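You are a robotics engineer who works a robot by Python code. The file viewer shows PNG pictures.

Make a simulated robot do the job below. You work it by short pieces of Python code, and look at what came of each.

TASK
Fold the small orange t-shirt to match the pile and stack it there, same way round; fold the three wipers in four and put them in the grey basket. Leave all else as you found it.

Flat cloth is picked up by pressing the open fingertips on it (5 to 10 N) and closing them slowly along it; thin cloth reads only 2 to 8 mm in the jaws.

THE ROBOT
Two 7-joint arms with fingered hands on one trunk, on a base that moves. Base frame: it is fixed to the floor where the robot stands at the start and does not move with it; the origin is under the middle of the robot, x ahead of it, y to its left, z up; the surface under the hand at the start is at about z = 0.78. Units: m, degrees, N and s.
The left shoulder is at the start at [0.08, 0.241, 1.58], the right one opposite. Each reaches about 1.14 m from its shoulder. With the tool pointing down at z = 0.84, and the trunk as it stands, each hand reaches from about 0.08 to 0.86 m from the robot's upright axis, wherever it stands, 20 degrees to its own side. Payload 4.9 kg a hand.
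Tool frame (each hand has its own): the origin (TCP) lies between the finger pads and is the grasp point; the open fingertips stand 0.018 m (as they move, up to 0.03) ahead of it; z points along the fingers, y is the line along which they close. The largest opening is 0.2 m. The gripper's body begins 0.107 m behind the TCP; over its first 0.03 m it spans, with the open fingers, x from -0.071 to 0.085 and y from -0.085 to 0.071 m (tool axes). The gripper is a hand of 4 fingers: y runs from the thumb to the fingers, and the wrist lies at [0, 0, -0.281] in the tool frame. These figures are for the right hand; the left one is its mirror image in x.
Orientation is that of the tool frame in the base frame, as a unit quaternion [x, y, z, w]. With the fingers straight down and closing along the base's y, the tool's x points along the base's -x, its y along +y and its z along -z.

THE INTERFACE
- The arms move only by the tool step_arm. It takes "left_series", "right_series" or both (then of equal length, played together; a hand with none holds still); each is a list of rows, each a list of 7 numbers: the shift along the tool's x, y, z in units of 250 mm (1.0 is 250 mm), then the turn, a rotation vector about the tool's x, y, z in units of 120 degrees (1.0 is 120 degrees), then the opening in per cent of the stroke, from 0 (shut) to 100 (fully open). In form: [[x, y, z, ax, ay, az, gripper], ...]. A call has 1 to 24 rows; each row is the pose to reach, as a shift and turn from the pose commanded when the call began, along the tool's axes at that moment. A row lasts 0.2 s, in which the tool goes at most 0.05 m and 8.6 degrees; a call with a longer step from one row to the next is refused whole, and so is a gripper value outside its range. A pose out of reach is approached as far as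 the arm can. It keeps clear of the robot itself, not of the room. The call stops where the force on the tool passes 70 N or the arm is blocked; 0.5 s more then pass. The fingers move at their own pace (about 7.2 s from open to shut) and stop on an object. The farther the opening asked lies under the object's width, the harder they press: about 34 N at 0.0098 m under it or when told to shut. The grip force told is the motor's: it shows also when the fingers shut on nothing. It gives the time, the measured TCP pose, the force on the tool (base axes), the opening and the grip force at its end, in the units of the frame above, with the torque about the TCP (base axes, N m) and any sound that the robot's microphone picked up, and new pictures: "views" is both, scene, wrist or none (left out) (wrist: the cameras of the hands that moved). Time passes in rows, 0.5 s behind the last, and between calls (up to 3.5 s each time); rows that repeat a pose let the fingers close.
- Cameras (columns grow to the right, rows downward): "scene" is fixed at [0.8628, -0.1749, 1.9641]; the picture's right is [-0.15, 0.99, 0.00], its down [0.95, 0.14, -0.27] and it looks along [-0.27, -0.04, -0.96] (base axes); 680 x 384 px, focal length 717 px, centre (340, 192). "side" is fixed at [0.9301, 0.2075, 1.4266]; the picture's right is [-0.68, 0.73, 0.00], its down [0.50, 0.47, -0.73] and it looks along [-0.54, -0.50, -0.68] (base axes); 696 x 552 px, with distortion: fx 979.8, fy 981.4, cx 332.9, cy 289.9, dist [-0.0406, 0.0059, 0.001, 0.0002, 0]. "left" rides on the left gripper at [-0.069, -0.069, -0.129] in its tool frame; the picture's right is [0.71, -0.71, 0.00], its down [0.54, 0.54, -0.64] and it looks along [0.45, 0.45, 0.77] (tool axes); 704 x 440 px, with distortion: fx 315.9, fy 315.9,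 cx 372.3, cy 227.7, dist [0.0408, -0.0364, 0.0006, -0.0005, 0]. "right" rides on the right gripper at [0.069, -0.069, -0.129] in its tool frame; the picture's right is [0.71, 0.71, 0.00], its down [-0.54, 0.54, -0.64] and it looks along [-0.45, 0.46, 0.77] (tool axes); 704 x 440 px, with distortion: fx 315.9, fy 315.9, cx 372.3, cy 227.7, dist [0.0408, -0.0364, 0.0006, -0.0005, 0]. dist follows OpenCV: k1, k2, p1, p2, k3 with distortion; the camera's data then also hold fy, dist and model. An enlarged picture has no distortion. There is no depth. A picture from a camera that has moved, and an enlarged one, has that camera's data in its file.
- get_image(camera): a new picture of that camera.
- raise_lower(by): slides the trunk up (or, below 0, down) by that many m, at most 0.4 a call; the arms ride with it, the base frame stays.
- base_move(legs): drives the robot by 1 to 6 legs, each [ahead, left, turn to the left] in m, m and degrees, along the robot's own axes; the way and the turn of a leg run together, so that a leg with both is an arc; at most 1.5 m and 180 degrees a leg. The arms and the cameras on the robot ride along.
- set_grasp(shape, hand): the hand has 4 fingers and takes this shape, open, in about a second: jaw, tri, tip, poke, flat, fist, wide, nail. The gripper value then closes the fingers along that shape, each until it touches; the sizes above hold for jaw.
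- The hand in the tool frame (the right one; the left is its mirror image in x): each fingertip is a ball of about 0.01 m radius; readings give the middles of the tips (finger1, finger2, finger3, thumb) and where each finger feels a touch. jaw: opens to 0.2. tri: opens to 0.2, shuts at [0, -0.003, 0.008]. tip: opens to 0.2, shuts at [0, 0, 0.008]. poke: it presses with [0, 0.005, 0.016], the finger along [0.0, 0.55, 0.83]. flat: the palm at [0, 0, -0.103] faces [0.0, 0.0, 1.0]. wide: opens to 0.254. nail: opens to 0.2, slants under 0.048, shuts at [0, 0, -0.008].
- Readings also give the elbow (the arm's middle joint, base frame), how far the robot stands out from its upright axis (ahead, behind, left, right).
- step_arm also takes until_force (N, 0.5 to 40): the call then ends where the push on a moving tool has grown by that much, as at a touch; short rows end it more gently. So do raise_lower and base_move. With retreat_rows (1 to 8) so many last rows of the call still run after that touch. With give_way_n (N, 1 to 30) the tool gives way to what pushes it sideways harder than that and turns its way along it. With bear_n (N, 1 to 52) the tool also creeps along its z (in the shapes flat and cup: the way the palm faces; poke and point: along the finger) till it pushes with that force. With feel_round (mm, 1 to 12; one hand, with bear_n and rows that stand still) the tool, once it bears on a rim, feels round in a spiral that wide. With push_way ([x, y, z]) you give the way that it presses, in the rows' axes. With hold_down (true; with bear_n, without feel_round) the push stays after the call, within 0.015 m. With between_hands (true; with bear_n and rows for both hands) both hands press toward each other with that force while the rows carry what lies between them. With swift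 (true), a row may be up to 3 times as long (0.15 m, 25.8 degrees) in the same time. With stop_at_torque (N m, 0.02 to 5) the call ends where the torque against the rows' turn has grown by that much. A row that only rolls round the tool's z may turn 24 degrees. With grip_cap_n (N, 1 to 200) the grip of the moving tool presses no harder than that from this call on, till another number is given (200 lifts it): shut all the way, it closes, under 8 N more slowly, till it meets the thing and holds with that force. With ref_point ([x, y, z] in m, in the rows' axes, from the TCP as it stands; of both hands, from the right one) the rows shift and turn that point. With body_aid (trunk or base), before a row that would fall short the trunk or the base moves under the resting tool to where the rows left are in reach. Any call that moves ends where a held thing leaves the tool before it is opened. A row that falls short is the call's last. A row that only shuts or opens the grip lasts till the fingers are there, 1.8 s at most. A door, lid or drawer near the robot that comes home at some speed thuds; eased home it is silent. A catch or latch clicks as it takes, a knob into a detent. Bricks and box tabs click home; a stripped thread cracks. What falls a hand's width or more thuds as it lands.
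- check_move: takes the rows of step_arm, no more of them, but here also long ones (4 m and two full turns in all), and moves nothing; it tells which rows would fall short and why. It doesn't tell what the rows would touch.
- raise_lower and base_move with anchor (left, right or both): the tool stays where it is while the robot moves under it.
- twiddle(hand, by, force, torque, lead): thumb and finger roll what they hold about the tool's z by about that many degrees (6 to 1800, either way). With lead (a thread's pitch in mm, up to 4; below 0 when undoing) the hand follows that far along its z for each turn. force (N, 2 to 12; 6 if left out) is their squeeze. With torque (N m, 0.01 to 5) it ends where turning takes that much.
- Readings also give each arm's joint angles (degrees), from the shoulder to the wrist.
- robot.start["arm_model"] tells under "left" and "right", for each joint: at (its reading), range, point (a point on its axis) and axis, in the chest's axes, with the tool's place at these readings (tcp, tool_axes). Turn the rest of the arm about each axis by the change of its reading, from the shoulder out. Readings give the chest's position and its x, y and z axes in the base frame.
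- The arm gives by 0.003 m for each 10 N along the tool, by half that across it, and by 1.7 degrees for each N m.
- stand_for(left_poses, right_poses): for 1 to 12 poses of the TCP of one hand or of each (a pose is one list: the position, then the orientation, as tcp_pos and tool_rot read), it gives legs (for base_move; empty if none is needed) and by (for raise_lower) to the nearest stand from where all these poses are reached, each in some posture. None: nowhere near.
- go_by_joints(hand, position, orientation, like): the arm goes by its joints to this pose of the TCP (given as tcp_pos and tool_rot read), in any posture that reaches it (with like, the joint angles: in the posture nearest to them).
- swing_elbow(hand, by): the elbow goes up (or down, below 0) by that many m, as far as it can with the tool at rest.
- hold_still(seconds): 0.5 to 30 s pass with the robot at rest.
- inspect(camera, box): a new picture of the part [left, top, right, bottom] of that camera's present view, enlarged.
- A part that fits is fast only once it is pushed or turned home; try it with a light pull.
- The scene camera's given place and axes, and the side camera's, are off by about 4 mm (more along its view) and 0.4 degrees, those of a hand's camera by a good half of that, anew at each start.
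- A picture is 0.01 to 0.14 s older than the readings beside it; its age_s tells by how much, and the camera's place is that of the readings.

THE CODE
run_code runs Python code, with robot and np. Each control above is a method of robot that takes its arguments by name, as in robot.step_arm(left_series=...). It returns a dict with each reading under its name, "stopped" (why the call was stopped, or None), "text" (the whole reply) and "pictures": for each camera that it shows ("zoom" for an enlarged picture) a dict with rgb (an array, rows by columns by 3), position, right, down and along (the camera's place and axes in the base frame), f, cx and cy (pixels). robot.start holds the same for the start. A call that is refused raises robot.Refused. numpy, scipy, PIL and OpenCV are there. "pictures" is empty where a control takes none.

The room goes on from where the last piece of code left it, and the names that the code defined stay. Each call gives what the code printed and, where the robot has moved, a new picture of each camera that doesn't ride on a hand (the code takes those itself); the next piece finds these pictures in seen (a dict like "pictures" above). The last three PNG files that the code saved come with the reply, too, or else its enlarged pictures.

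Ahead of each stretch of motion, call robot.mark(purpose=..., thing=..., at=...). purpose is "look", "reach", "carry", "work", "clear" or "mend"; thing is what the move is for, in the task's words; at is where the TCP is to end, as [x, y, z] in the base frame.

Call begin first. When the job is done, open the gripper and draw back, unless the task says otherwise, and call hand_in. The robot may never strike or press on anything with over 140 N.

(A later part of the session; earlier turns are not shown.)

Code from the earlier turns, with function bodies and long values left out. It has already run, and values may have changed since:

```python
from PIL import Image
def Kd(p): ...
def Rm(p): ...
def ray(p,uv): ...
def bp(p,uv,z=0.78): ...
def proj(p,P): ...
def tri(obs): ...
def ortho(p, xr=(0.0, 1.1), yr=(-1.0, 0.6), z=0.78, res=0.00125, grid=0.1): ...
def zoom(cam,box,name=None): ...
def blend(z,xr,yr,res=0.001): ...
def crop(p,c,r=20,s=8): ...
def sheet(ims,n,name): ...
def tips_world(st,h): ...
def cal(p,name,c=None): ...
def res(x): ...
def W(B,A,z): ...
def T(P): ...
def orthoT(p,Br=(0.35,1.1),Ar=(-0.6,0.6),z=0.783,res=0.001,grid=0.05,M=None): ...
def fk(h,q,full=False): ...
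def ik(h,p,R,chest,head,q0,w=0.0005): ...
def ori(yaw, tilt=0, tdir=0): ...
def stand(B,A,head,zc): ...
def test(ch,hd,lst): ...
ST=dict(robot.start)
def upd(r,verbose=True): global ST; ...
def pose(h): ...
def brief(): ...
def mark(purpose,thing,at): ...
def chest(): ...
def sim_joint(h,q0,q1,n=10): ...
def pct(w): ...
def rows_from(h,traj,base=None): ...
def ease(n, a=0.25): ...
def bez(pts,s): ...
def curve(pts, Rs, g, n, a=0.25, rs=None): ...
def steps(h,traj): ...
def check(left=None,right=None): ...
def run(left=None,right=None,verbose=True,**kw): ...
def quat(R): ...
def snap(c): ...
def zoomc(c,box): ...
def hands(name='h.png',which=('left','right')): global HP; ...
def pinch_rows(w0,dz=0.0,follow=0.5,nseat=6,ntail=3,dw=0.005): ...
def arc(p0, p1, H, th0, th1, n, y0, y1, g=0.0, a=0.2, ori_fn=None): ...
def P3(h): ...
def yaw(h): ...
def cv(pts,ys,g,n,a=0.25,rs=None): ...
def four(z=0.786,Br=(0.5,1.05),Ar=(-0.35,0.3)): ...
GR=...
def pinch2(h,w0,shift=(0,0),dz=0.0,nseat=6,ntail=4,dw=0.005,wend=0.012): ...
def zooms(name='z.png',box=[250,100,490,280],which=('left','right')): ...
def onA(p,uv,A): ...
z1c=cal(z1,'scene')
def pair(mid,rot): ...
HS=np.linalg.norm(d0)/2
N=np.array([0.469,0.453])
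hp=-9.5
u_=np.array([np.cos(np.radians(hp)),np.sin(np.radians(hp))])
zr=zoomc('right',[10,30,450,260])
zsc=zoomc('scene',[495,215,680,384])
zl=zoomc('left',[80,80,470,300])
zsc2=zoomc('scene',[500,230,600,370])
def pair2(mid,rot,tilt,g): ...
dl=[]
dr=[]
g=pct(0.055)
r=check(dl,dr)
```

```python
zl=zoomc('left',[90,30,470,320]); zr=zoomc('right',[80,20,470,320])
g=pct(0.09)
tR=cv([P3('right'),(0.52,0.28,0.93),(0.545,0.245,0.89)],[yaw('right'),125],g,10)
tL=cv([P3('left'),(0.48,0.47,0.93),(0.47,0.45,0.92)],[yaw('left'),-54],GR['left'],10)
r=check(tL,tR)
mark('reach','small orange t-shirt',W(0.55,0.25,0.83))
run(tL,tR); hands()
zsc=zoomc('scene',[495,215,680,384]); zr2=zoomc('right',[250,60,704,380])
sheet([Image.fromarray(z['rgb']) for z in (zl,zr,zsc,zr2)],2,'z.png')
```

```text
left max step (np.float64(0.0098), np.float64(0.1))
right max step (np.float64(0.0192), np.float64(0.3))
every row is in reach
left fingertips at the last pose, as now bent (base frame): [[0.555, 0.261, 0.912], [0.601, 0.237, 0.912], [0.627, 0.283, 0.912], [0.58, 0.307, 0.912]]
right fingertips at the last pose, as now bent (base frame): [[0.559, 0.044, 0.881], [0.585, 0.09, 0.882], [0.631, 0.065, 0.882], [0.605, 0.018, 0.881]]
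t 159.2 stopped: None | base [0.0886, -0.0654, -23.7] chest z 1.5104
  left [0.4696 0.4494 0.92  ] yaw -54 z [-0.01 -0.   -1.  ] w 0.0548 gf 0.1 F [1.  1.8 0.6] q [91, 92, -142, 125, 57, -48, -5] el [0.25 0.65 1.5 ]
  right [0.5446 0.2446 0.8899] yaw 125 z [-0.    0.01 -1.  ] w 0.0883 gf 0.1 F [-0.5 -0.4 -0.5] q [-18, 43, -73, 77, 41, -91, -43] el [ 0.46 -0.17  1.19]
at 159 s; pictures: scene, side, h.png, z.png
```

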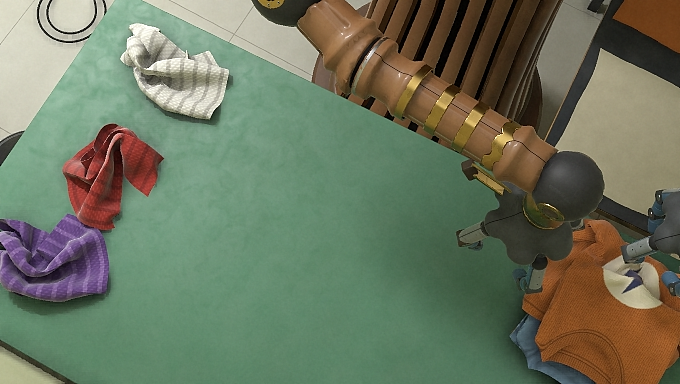

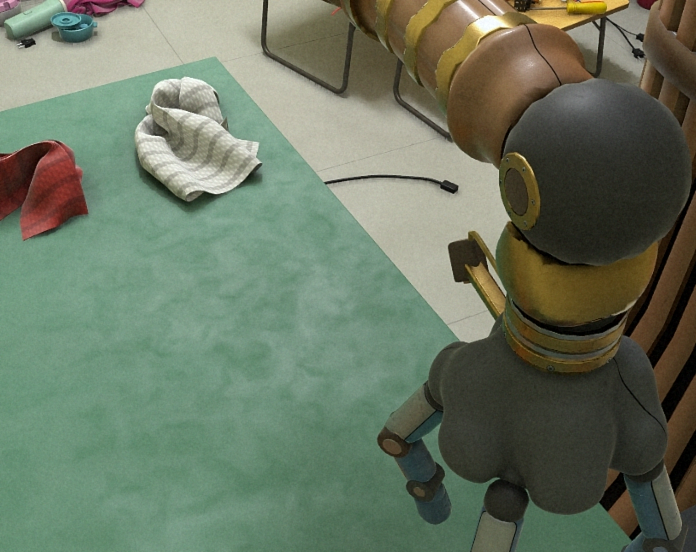

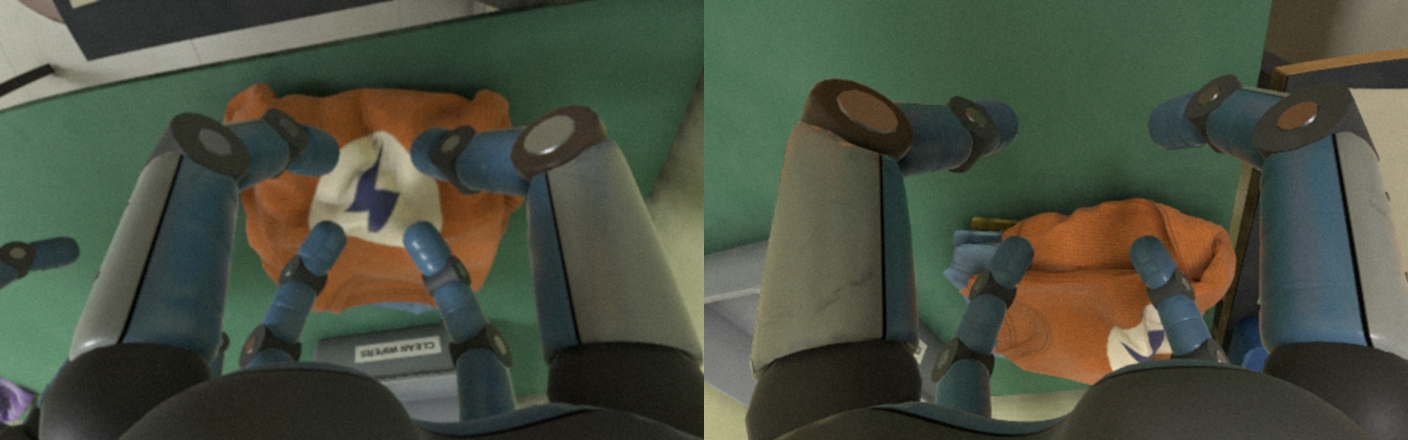

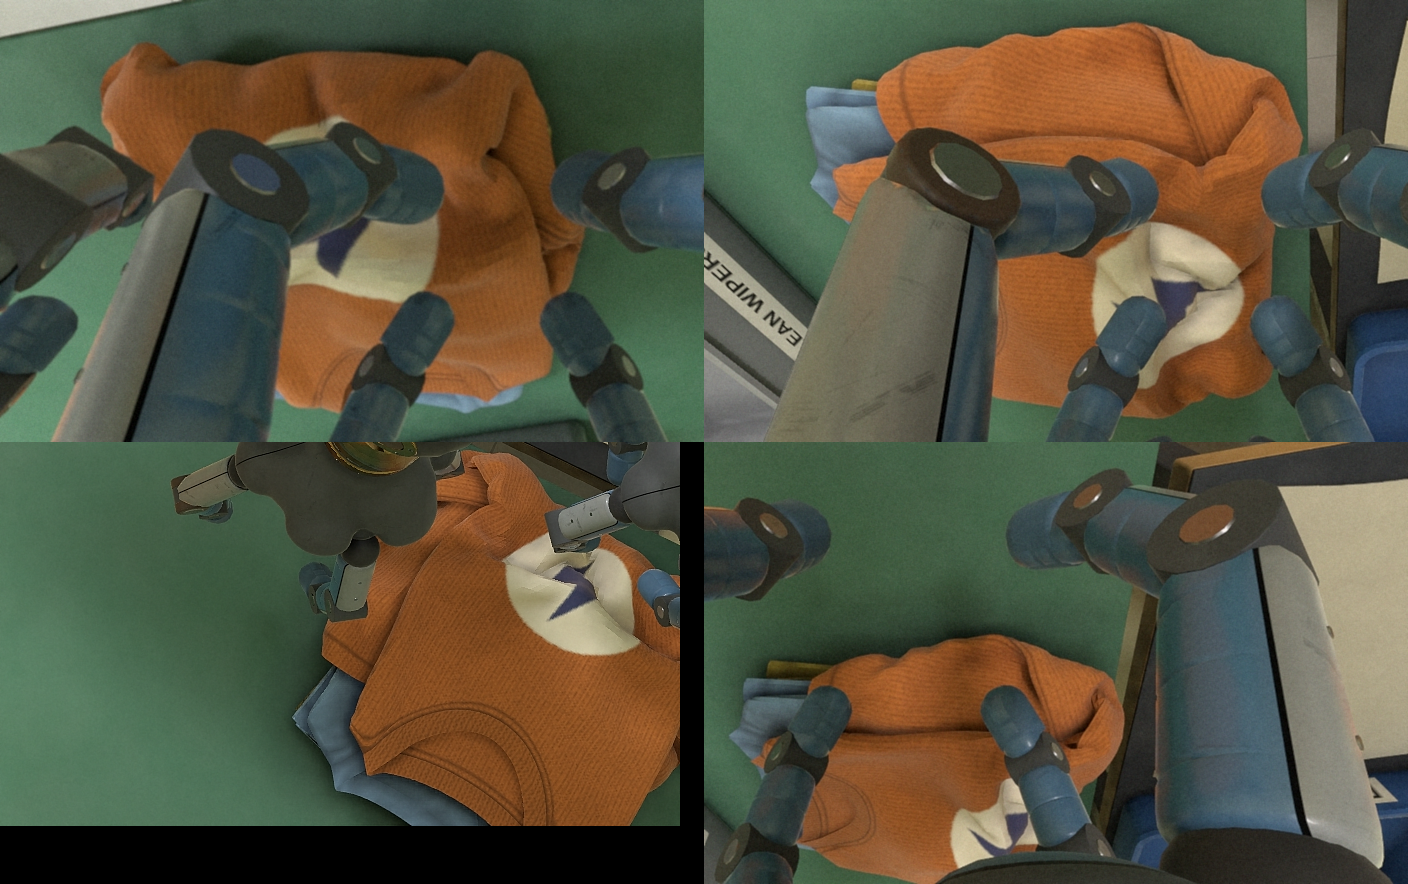

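```python
zl2=zoomc('left',[205,70,545,325]); zr3=zoomc('right',[230,180,550,390])
def tri_print(name,obs):
    X,e=tri(obs); print(name,T(X).round(3),e); return X
tri_print('right neck tip',[(zsc,(368,333)),(zr,(834,210)) if False else (zr,(130,211))])
tri_print('right shoulder',[(zsc,(350,287)),(zr,(128,170))])
tri_print('hem corner',[(zsc,(322,213)),(zr,(190,66)),(zr2,(113,235))])
tri_print('hem meets top',[(zsc,(366,244)),(zr,(196,150))])
tri_print('print right',[(zsc,(506,117)),(zr,(443,224))])
tri_print('near right lump',[(zsc,(470,12)),(zr,(562,84)),(zr2,(398,256))])
tri_print('seam/top',[(zsc,(484,62)),(zr,(499,160)),(zr2,(367,312))])
tri_print('bolt tip',[(zsc,(548,179)),(zr2,(279,404))])
sheet([Image.fromarray(z['rgb']) for z in (zl2,zr3)],2,'z.png')
```

```text
right neck tip [0.684 0.372 0.824] [array([-0.5, -0.2]), array([0.4, 0.6])]
right shoulder [0.663 0.348 0.831] [array([0., 0.]), array([-0. , -0.1])]
hem corner [0.619 0.314 0.809] [array([-0.1, -2.1]), array([-0.1,  5.3]), array([-1. , -2.6])]
hem meets top [0.629 0.347 0.823] [array([-1.1, -0.4]), array([0.8, 1.5])]
print right [0.509 0.395 0.847] [array([-0.1,  0. ]), array([0.1, 0.1])]
near right lump [0.444 0.347 0.828] [array([-2.9, -0.6]), array([-1.8,  6.9]), array([ 2.6, -1.2])]
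seam/top [0.475 0.366 0.851] [array([ 2.7, -7.6]), array([0.6, 1.6]), array([-10.3,  -1.5])]
bolt tip [0.535 0.433 0.868] [array([ 6.3, -8.2]), array([-10. ,  -3.1])]
at 159 s; pictures: z.png
```

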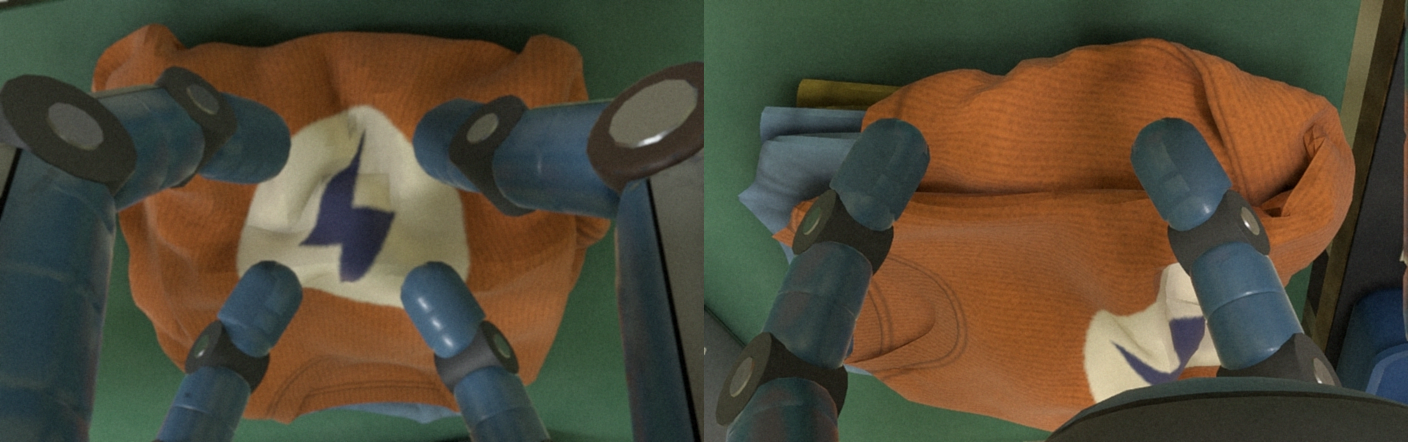

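```python
def at_point(Pt,R,off): return W(*Pt)-R@np.array(off)
offR=np.array([0.0272,-0.0272,0.008]); Rt=ori(127,50,262); g=pct(0.09)
pr,Rr=pose('right')
p1=at_point((0.543,0.305,0.8225),Rt,offR)
tR=curve([pr,p1+W(0,-0.025,0.01),p1],[Rr,Rt],g,12)
p2=at_point((0.548,0.345,0.8215),Rt,offR)
t2=curve([p1,p2],[Rt,Rt],g,8,0)
r=check(None,tR+t2)
mark('work','small orange t-shirt',p2)
run(right=tR,verbose=False); run(right=t2,until_force=6); hands()
zsc=zoomc('scene',[495,215,680,384]); Image.fromarray(zsc['rgb']).save('z.png')
print(T(tips_world(ST,'right')).round(3))
```

```text
right max step (np.float64(0.0086), np.float64(5.0))
every row is in reach
right fingertips at the last pose, as now bent (base frame): [[0.597, 0.166, 0.82], [0.619, 0.21, 0.88], [0.689, 0.175, 0.88], [0.666, 0.131, 0.82]]
t 163.9 stopped: None | base [0.0886, -0.0654, -23.7] chest z 1.5116
  left [0.4695 0.4496 0.9199] yaw -54 z [-0.01 -0.   -1.  ] w 0.0548 gf 0.1 F [0.7 1.6 0.9] q [91, 92, -142, 124, 57, -48, -5] el [0.25 0.65 1.5 ]
  right [0.5508 0.3628 0.8563] yaw 139 z [ 0.11  0.76 -0.64] w 0.0903 gf 0.1 F [ 0.6 -2.9 -1.6] q [-6, 26, -75, 76, 39, -35, -62] el [ 0.37 -0.23  1.12]
[[0.51  0.351 0.82 ]
 [0.517 0.399 0.881]
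 [0.594 0.388 0.881]
 [0.587 0.34  0.821]]
at 164 s; pictures: scene, side, h.png, z.png
```

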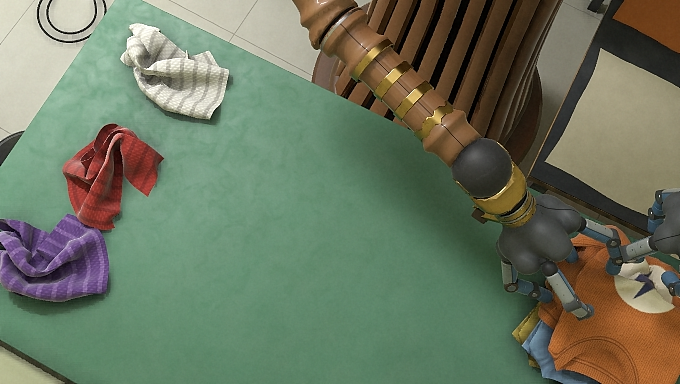

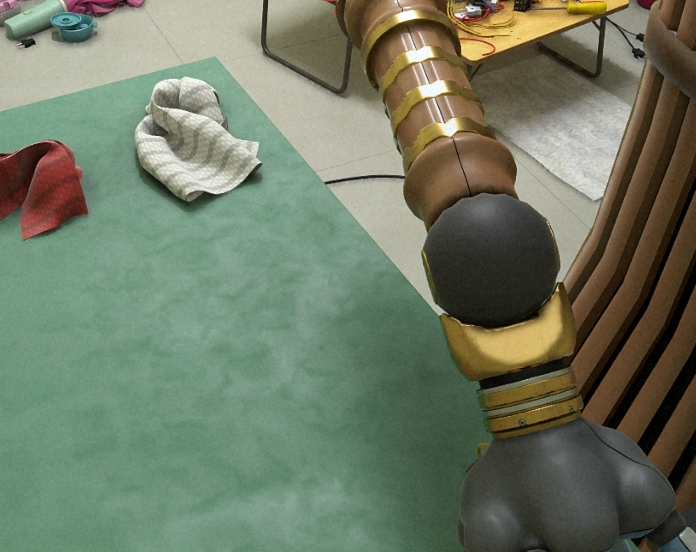

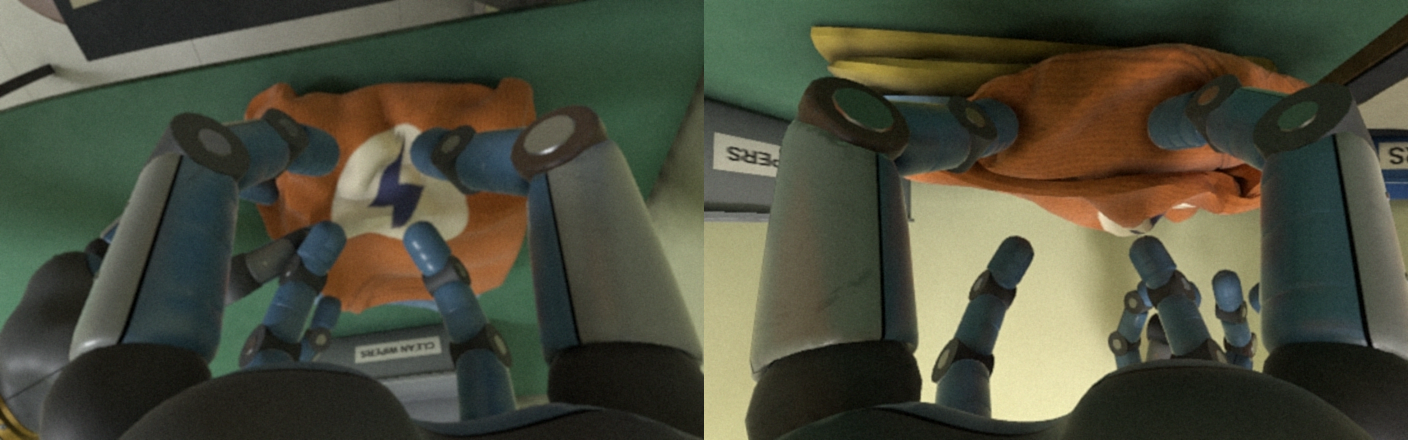

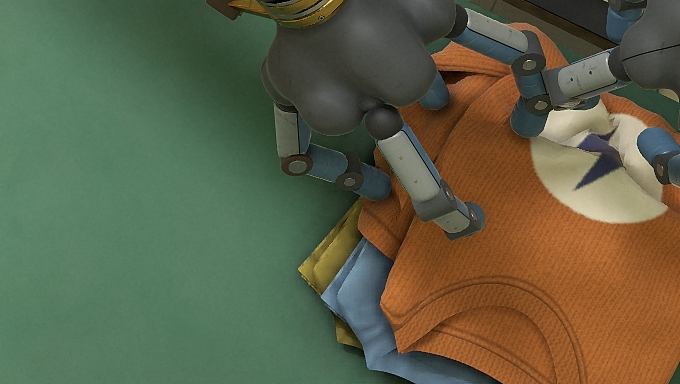

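```python
print('blue neck tip now',T(bp(zsc,(369,368),0.807)).round(4),'was 0.7012 0.3608')
print('blue corner now',T(bp(zsc,(321,297),0.803)).round(4),'was 0.6688 0.3142')
print('yellow corner now',T(bp(zsc,(298,268),0.79)).round(4), 'was',T(bp(z1c,(284,262),0.79)).round(4))
print('orange neck tip',T(bp(zsc,(398,352),0.824)).round(4),'was 0.684 0.372')
zl2=zoomc('left',[205,60,565,330]); zr3=zoomc('right',[90,0,640,250])
sheet([Image.fromarray(zl2['rgb']),Image.fromarray(zr3['rgb']),orthoT(zl2,(0.42,0.74),(0.30,0.62),0.825,0.0005,0.02),orthoT(zsc,(0.42,0.74),(0.30,0.62),0.815,0.0005,0.02)],2,'z.png')
for uv in [(270,176),(370,178),(470,175)]:
    print(uv,[onA(HP['right'],uv,A).round(3) for A in (0.365,0.375)])
for uv in [(250,80),(250,60),(250,40),(450,45)]:
    print(uv,[onA(HP['right'],uv,A).round(3) for A in (0.325,0.34)])
```

```text
blue neck tip now [0.7027 0.3863 0.807 ] was 0.7012 0.3608
blue corner now [0.6731 0.3385 0.803 ] was 0.6688 0.3142
yellow corner now [0.6598 0.3183 0.79  ] was [0.659  0.3162 0.79  ]
orange neck tip [0.6863 0.3958 0.824 ] was 0.684 0.372
(270, 176) [array([0.609, 0.365, 0.838]), array([0.614, 0.375, 0.837])]
(370, 178) [array([0.555, 0.365, 0.84 ]), array([0.556, 0.375, 0.839])]
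(470, 175) [array([0.505, 0.365, 0.84 ]), array([0.503, 0.375, 0.838])]
(250, 80) [array([0.598, 0.325, 0.806]), array([0.606, 0.34 , 0.799])]
(250, 60) [array([0.598, 0.325, 0.798]), array([0.606, 0.34 , 0.79 ])]
(250, 40) [array([0.598, 0.325, 0.79 ]), array([0.606, 0.34 , 0.781])]
(450, 45) [array([0.519, 0.325, 0.798]), array([0.517, 0.34 , 0.79 ])]
at 164 s; pictures: z.png
```

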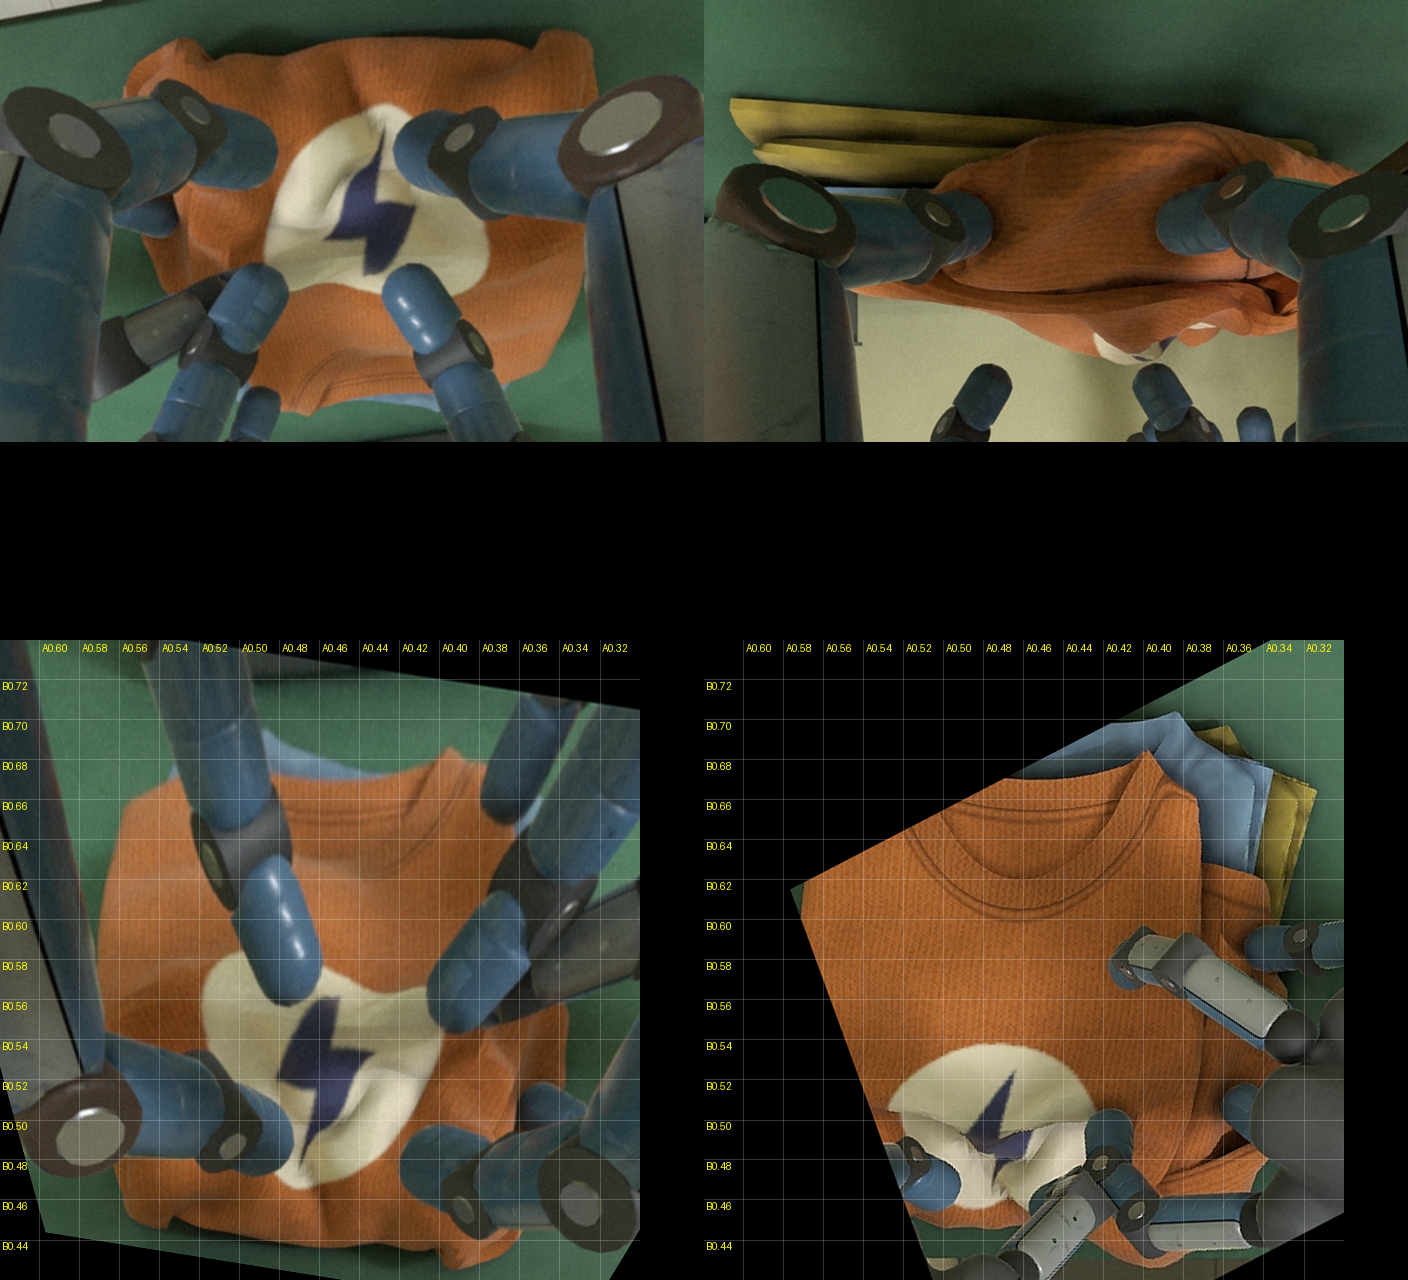

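```python
gl=pct(0.07)
pr,Rr=pose('right')
tL=cv([P3('left'),(0.52,0.60,0.94),(0.585,0.635,0.92),(0.585,0.632,0.816)],[-54,-53],gl,16)
tR=curve([pr,pr+W(0,0,0.007)],[Rr,Rr],GR['right'],16)
t2=cv([(0.585,0.632,0.816),(0.580,0.592,0.816)],[-53,-53],gl,8,0)
r=check(tL+t2,tR+[tR[-1]]*8)
if 'every row' in r['text']:
    mark('mend','pile',W(0.578,0.58,0.816))
    run(tL,tR,verbose=False); run(left=t2,until_force=6); hands()
    zsc=zoomc('scene',[495,215,680,384]); Image.fromarray(zsc['rgb']).save('z.png')
    print(T(tips_world(ST,'left')).round(3))
```

```text
left max step (np.float64(0.022), np.float64(0.6))
right max step (np.float64(0.0005), np.float64(0.0))
every row is in reach
left fingertips at the last pose, as now bent (base frame): [[0.707, 0.36, 0.809], [0.753, 0.336, 0.809], [0.778, 0.383, 0.81], [0.73, 0.407, 0.809]]
right fingertips at the last pose, as now bent (base frame): [[0.596, 0.166, 0.828], [0.619, 0.21, 0.888], [0.688, 0.174, 0.888], [0.665, 0.13, 0.829]]
t 170.2 stopped: stopped in row 8 (left hand): the force on the tool changed by as much as was asked; the commanded pose now lies on the row's line, as far along as the tool got | base [0.0886, -0.0654, -23.7] chest z 1.5112
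  left [0.5803 0.5978 0.8174] yaw -53 z [-0.  0. -1.] w 0.0691 gf 0.0 F [0.2 3.9 1.7] q [89, 77, -132, 87, 75, -48, -39] el [0.28 0.62 1.38]
  right [0.5516 0.3612 0.8634] yaw 139 z [ 0.11  0.76 -0.64] w 0.0891 gf 0.0 F [-0.8 -3.3 -1.8] q [-5, 26, -75, 78, 38, -36, -62] el [ 0.37 -0.24  1.12]
[[0.545 0.571 0.81 ]
 [0.607 0.563 0.809]
 [0.617 0.625 0.809]
 [0.553 0.633 0.809]]
at 170 s; pictures: scene, side, h.png, z.png
```

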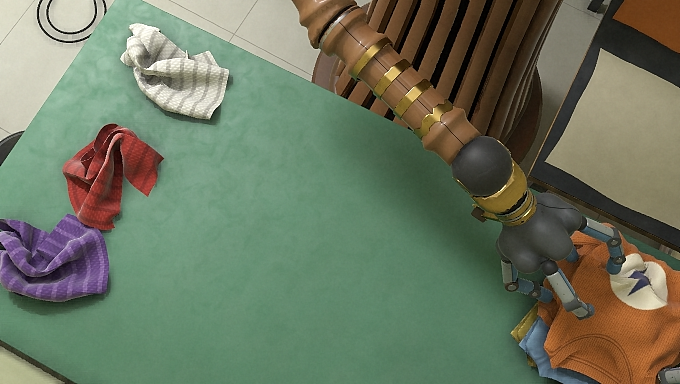

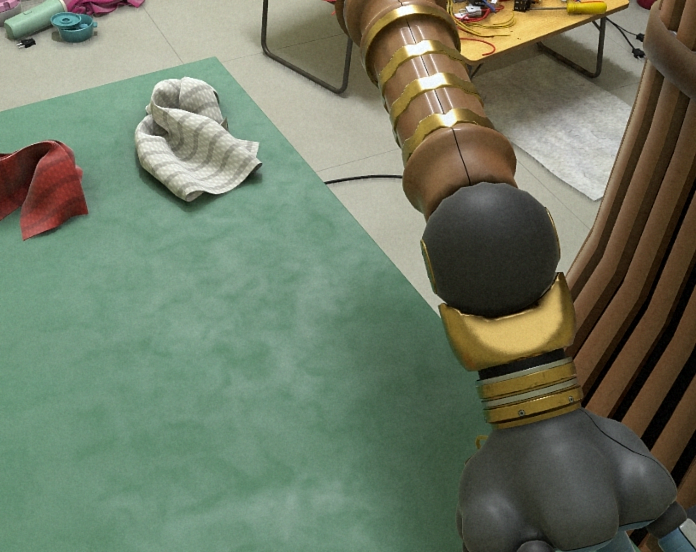

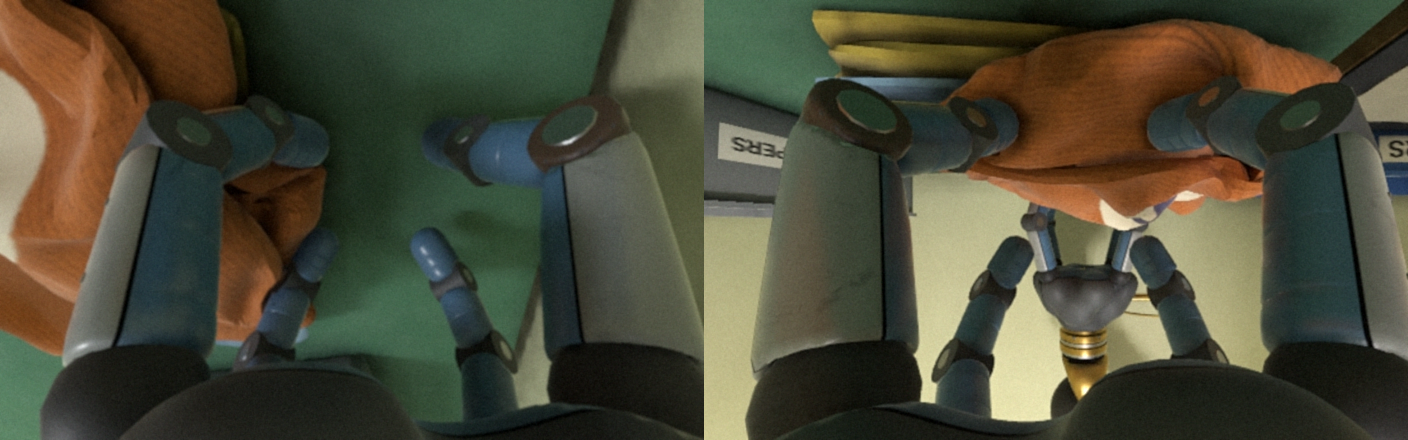

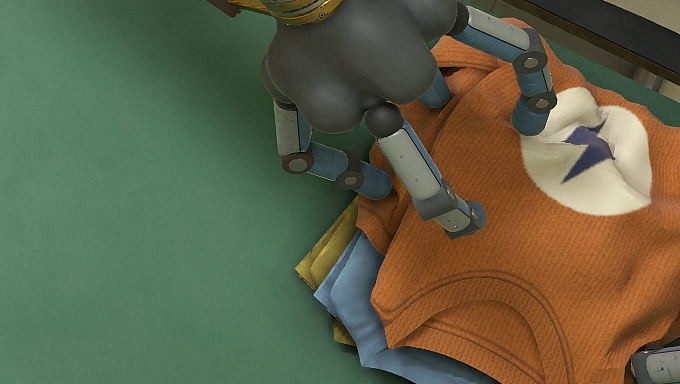

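```python
pr,Rr=pose('right'); g=pct(0.06)
tR=curve([pr,pr+W(0,-0.05,0.0),W(0.50,0.28,0.92),W(0.46,0.30,0.92)],[Rr,ori(125)],g,12)
r=check(None,tR)
mark('mend','pile',W(0.578,0.58,0.816))
run(right=tR,verbose=False)
def blue_now():
    global zsc
    zsc=zoomc('scene',[495,215,680,384]); Image.fromarray(zsc['rgb']).save('z.png')
run(left=cv([P3('left'),(0.578,0.583,0.815)],[-53,-53],gl,5,0),until_force=12); blue_now(); hands()
orthoT(zsc,(0.42,0.74),(0.28,0.62),0.807,0.0005,0.02).save('o1.png')
```

```text
right max step (np.float64(0.0146), np.float64(5.1))
every row is in reach
right fingertips at the last pose, as now bent (base frame): [[0.481, 0.12, 0.912], [0.517, 0.188, 0.912], [0.585, 0.15, 0.912], [0.548, 0.082, 0.912]]
t 174.5 stopped: None | base [0.0886, -0.0654, -23.7] chest z 1.5112
  left [0.5783 0.5828 0.8154] yaw -53 z [-0. -0. -1.] w 0.0696 gf 0.1 F [0.  3.9 4.2] q [89, 77, -133, 89, 73, -48, -37] el [0.27 0.62 1.38]
  right [0.4597 0.3008 0.9198] yaw 125 z [-0.  0. -1.] w 0.0592 gf 0.0 F [ 0.1 -0.2 -1.6] q [-28, 43, -69, 79, 40, -95, -34] el [ 0.44 -0.12  1.19]
at 175 s; pictures: scene, side, z.png, h.png, o1.png
```

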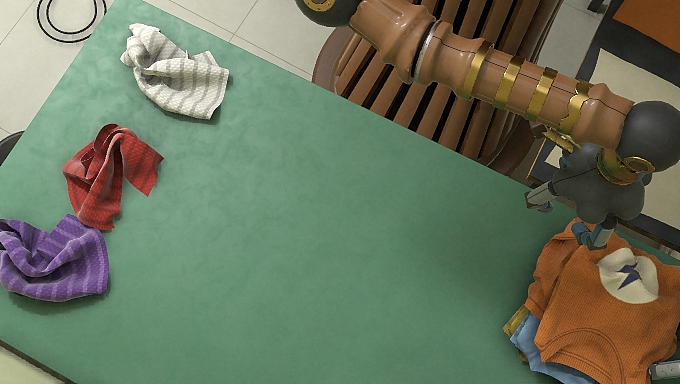

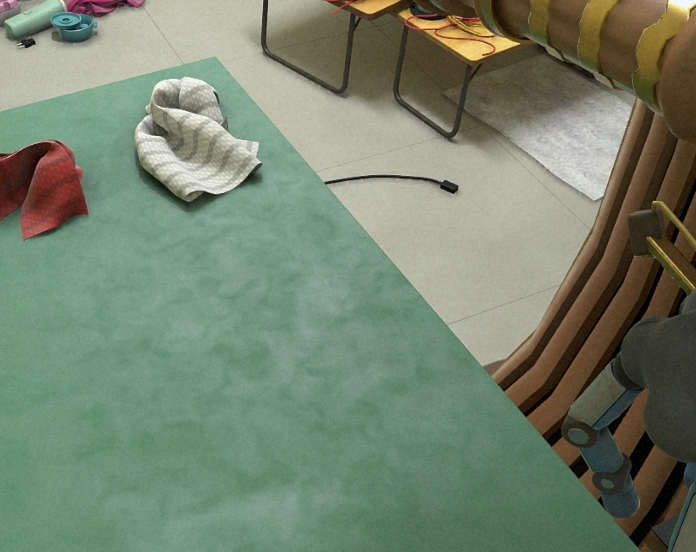

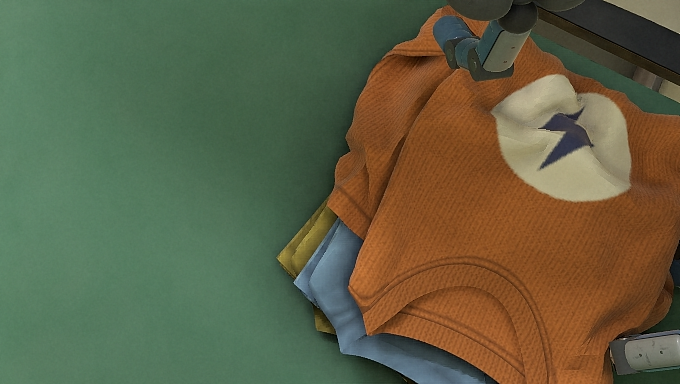

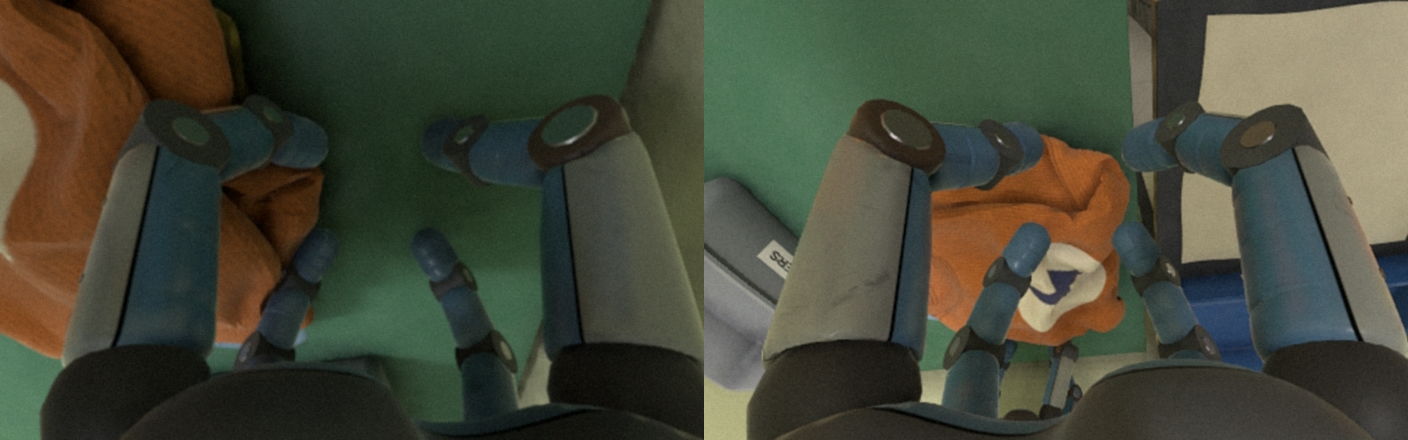

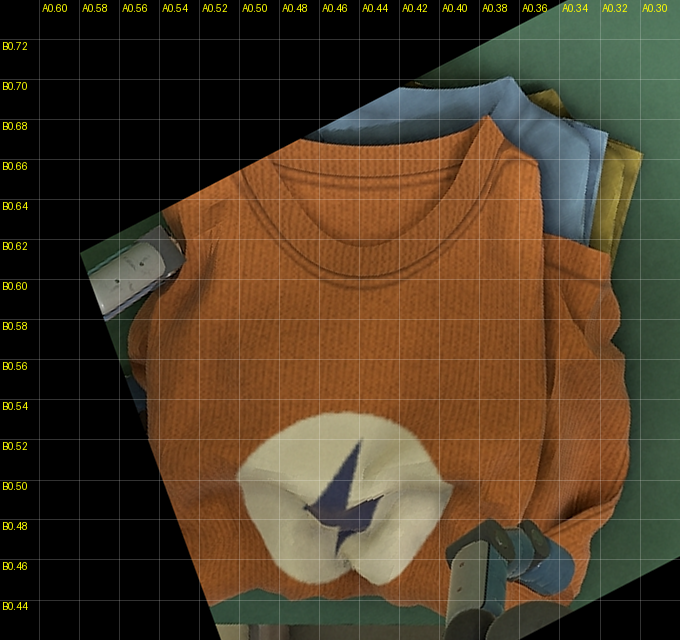

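```python
g=pct(0.06)
tL=cv([P3('left'),(0.578,0.62,0.83),(0.55,0.60,0.93),(0.462,0.522,0.885)],[-53,-48],g,14)
tR=cv([P3('right'),(0.45,0.35,0.91),(0.448,0.362,0.885)],[125,132],g,14)
r=check(tL,tR)
mark('mend','small orange t-shirt',W(0.462,0.522,0.835))
run(tL,tR); hands()
sheet([orthoT(p,(0.38,0.62),(0.28,0.60),0.83,0.0005,0.02) for p in (snap('scene'),HP['left'],HP['right'])],3,'o1.png')
```

```text
left max step (np.float64(0.0171), np.float64(0.4))
right max step (np.float64(0.0064), np.float64(0.6))
every row is in reach
left fingertips at the last pose, as now bent (base frame): [[0.565, 0.326, 0.877], [0.623, 0.302, 0.876], [0.648, 0.36, 0.876], [0.589, 0.383, 0.876]]
right fingertips at the last pose, as now bent (base frame): [[0.506, 0.182, 0.877], [0.527, 0.233, 0.877], [0.579, 0.212, 0.877], [0.557, 0.16, 0.877]]
t 178.0 stopped: None | base [0.0886, -0.0654, -23.7] chest z 1.5118
  left [0.4612 0.5221 0.8837] yaw -49 z [-0.    0.01 -1.  ] w 0.06 gf 0.0 F [1.1 2.1 1.9] q [102, 84, -137, 115, 59, -52, -18] el [0.17 0.64 1.44]
  right [0.4482 0.3617 0.8847] yaw 132 z [ 0. -0. -1.] w 0.0592 gf 0.1 F [-0.2 -0.6 -1.1] q [-40, 47, -67, 63, 42, -87, -41] el [ 0.42 -0.05  1.22]
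at 178 s; pictures: scene, side, h.png, o1.png
```

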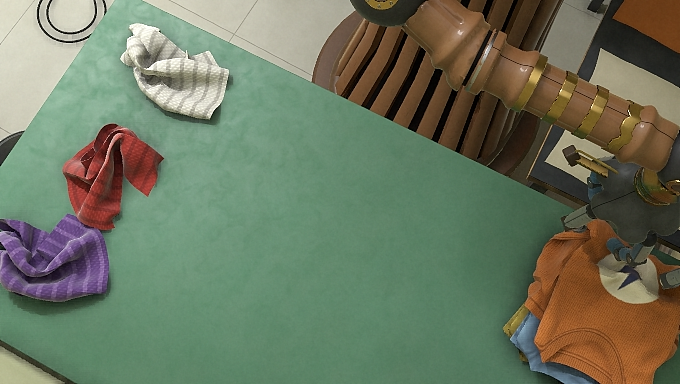

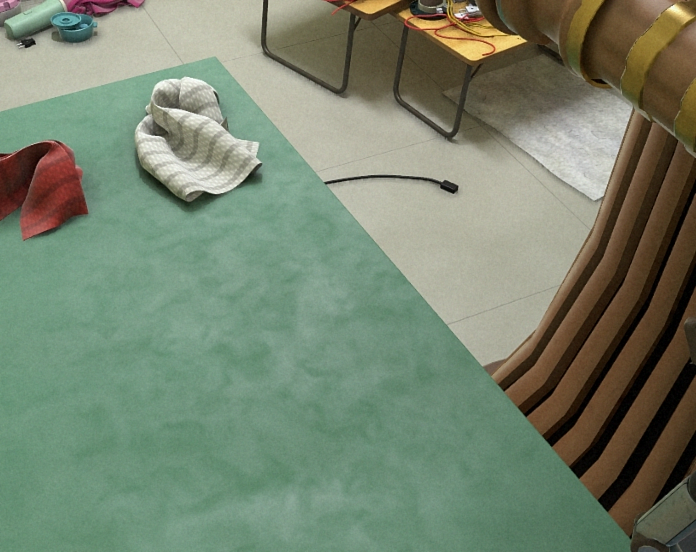

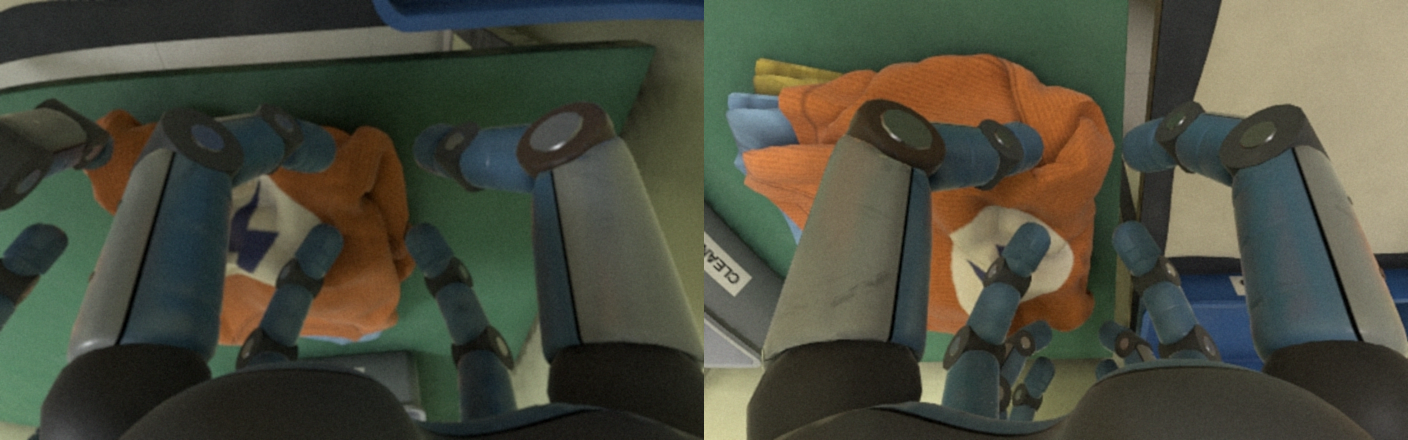

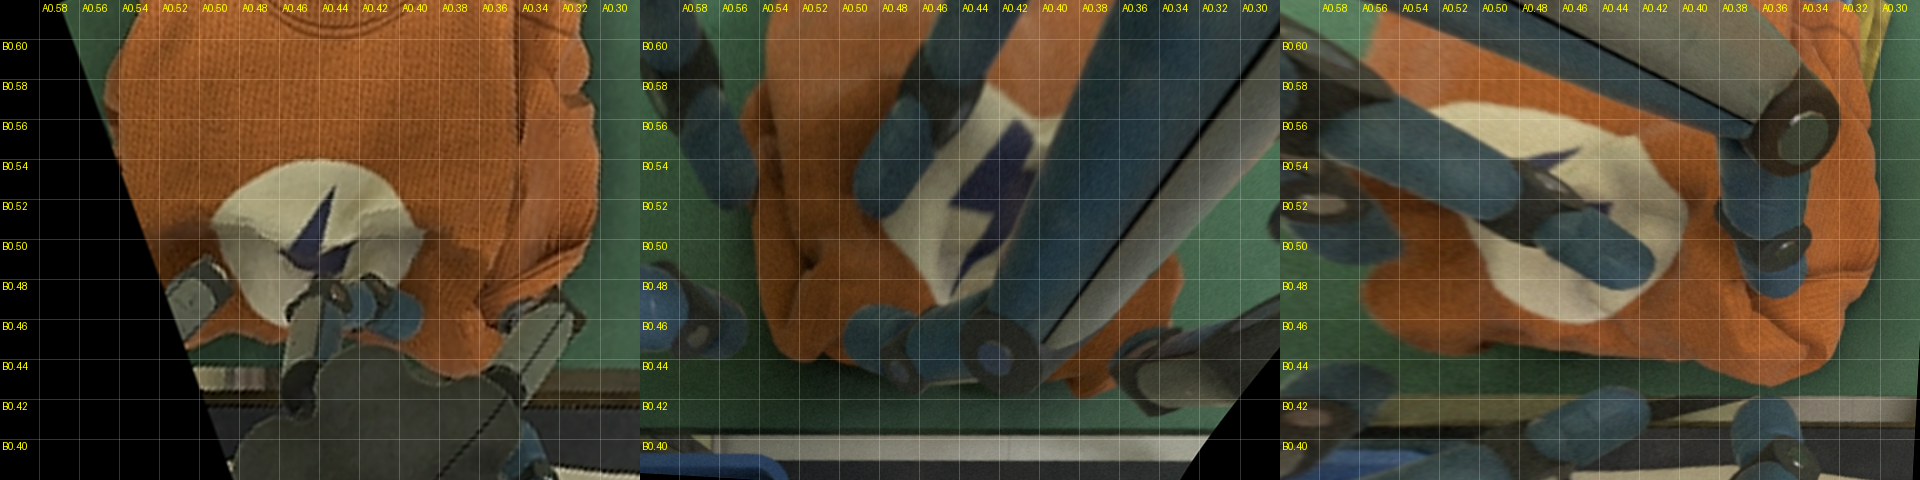

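```python
mark('mend','small orange t-shirt',W(0.462,0.52,0.832))
run(cv([P3('left'),(0.459,0.519,0.832)],[-49,-48],g,8),cv([P3('right'),(0.446,0.361,0.832)],[132,132],g,8))
r=upd(robot.step_arm(left_series=pinch2('left',0.06,(0.009,0),0,nseat=0),right_series=pinch2('right',0.06,(0.009,0),0,nseat=0),grip_cap_n=25))
zooms(box=[220,60,520,280])
```

```text
t 180.1 stopped: None | base [0.0883, -0.0653, -23.7] chest z 1.5119
  left [0.4579 0.5177 0.8379] yaw -48 z [ 0.01 -0.02 -1.  ] w 0.0592 gf 0.0 F [-0.5  0.8 14.7] q [102, 80, -139, 110, 58, -49, -19] el [0.17 0.63 1.4 ]
  right [0.4421 0.3632 0.8359] yaw 132 z [ 0.01  0.01 -1.  ] w 0.0585 gf 0.0 F [-1.8 -1.5  8.4] q [-43, 46, -67, 56, 42, -80, -43] el [ 0.4  -0.05  1.21]
t 185.9 stopped: None | base [0.0886, -0.0654, -23.7] chest z 1.5116
  left [0.468  0.5185 0.8323] yaw -48 z [ 0. -0. -1.] w 0.0198 gf 24.9 F [-0.5  0.8  0.6] q [101, 79, -139, 109, 57, -50, -19] el [0.18 0.63 1.4 ]
  right [0.4552 0.3613 0.8324] yaw 132 z [ 0. -0. -1.] w 0.0184 gf 24.9 F [-0.3 -1.  -0.5] q [-42, 47, -68, 54, 43, -80, -44] el [ 0.41 -0.04  1.22]
at 186 s; pictures: scene, side, z.png
```

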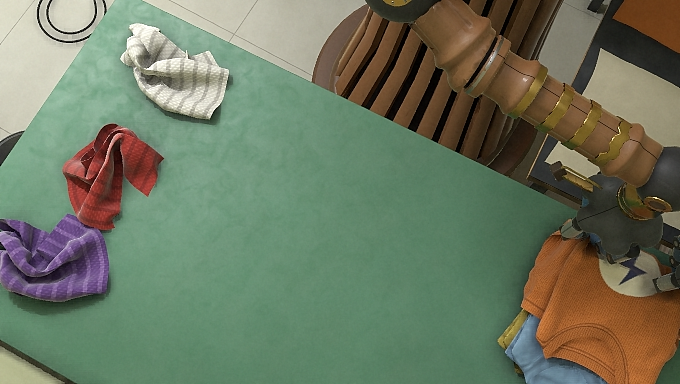

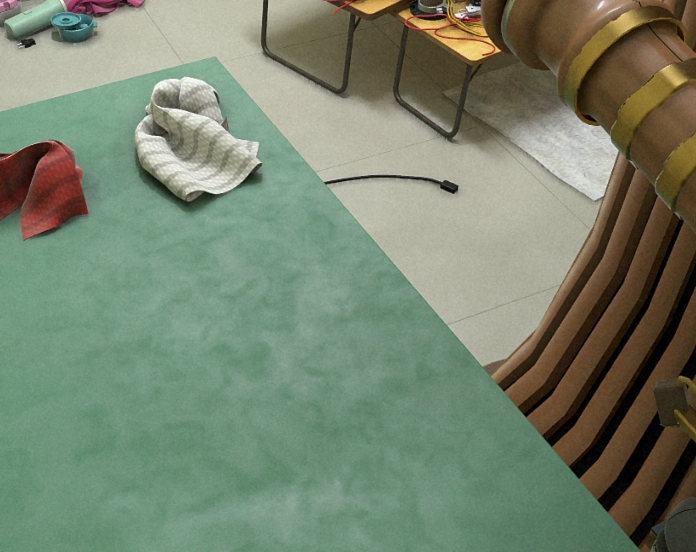

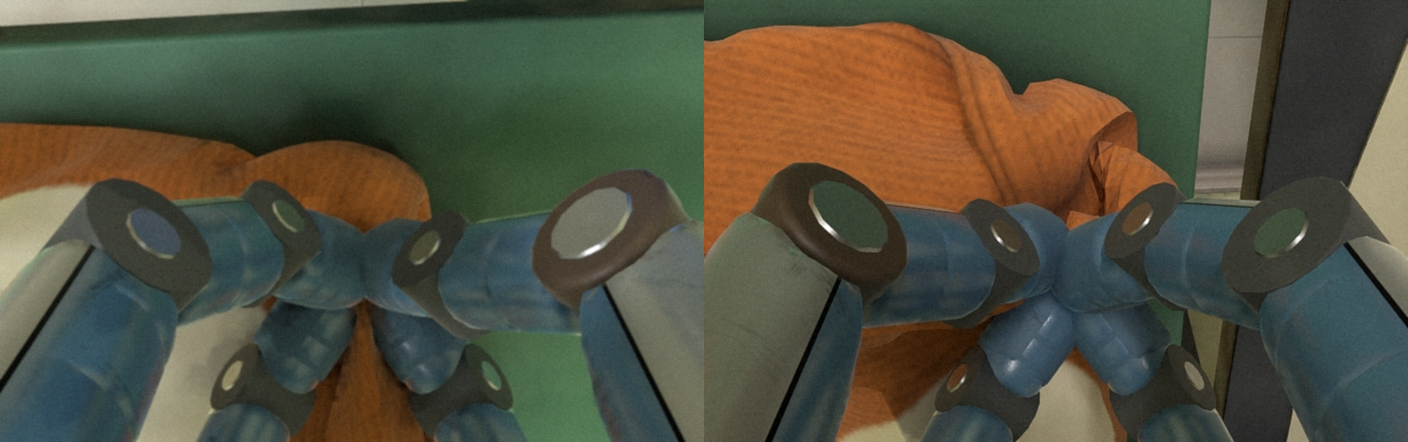

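```python
print(ST['text'][:1200])
blue_now(); hands()
orthoT(zsc,(0.42,0.74),(0.27,0.62),0.807,0.0005,0.02).save('o1.png')
```

```text
time: 185.9
left_tcp_pos: [0.6113, 0.3379, 0.8323]
left_tool_rot: [0.98, 0.199, -0.001, 0.002]
left_wrist_force: [-0.2, 0.9, 0.6]
left_mean force: [-0.21, 0.87, 0.54]
left_wrist_torque: [-0.17, 0.25, 0.14]
left_gripper_width: 0.0198
left_gripper_force: 24.9
left_shape: jaw
left_fingertips: [[-0.0098, -0.0005, 0.003], [-0.0029, 0.0109, 0.0029], [0.0113, -0.0024, 0.0036], [0.0002, -0.0118, 0.0035]]
left_joint angles: [100.6, 79.1, -138.6, 108.6, 57.4, -50.3, -18.6]
left_elbow: [0.38, 0.539, 1.397]
right_tcp_pos: [0.548, 0.1934, 0.8324]
right_tool_rot: [-0.198, 0.98, -0.001, 0.0]
right_wrist_force: [-0.6, -0.9, -0.5]
right_mean force: [-0.62, -0.88, -0.51]
right_wrist_torque: [0.22, 0.33, 0.2]
right_gripper_width: 0.0184
right_gripper_force: 24.9
right_shape: jaw
right_fingertips: [[0.0065, -0.0025, 0.0004], [0.0008, 0.0096, 0.0026], [-0.0102, 0.0013, 0.0041], [-0.0005, -0.0147, 0.0045]]
right_joint angles: [-42.4, 47.0, -68.0, 54.1, 43.4, -79.7, -44.0]
right_elbow: [0.373, -0.173, 1.218]
left joints allow a turn about the tool's z of: [160.0, -190.0]
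right joints allow a turn about the tool's z of: [230.0, -130.0]
trunk travel left (down, up): [-0.529, 0.311]
robot x, y, heading: [0.
at 186 s; pictures: z.png, h.png, o1.png
```

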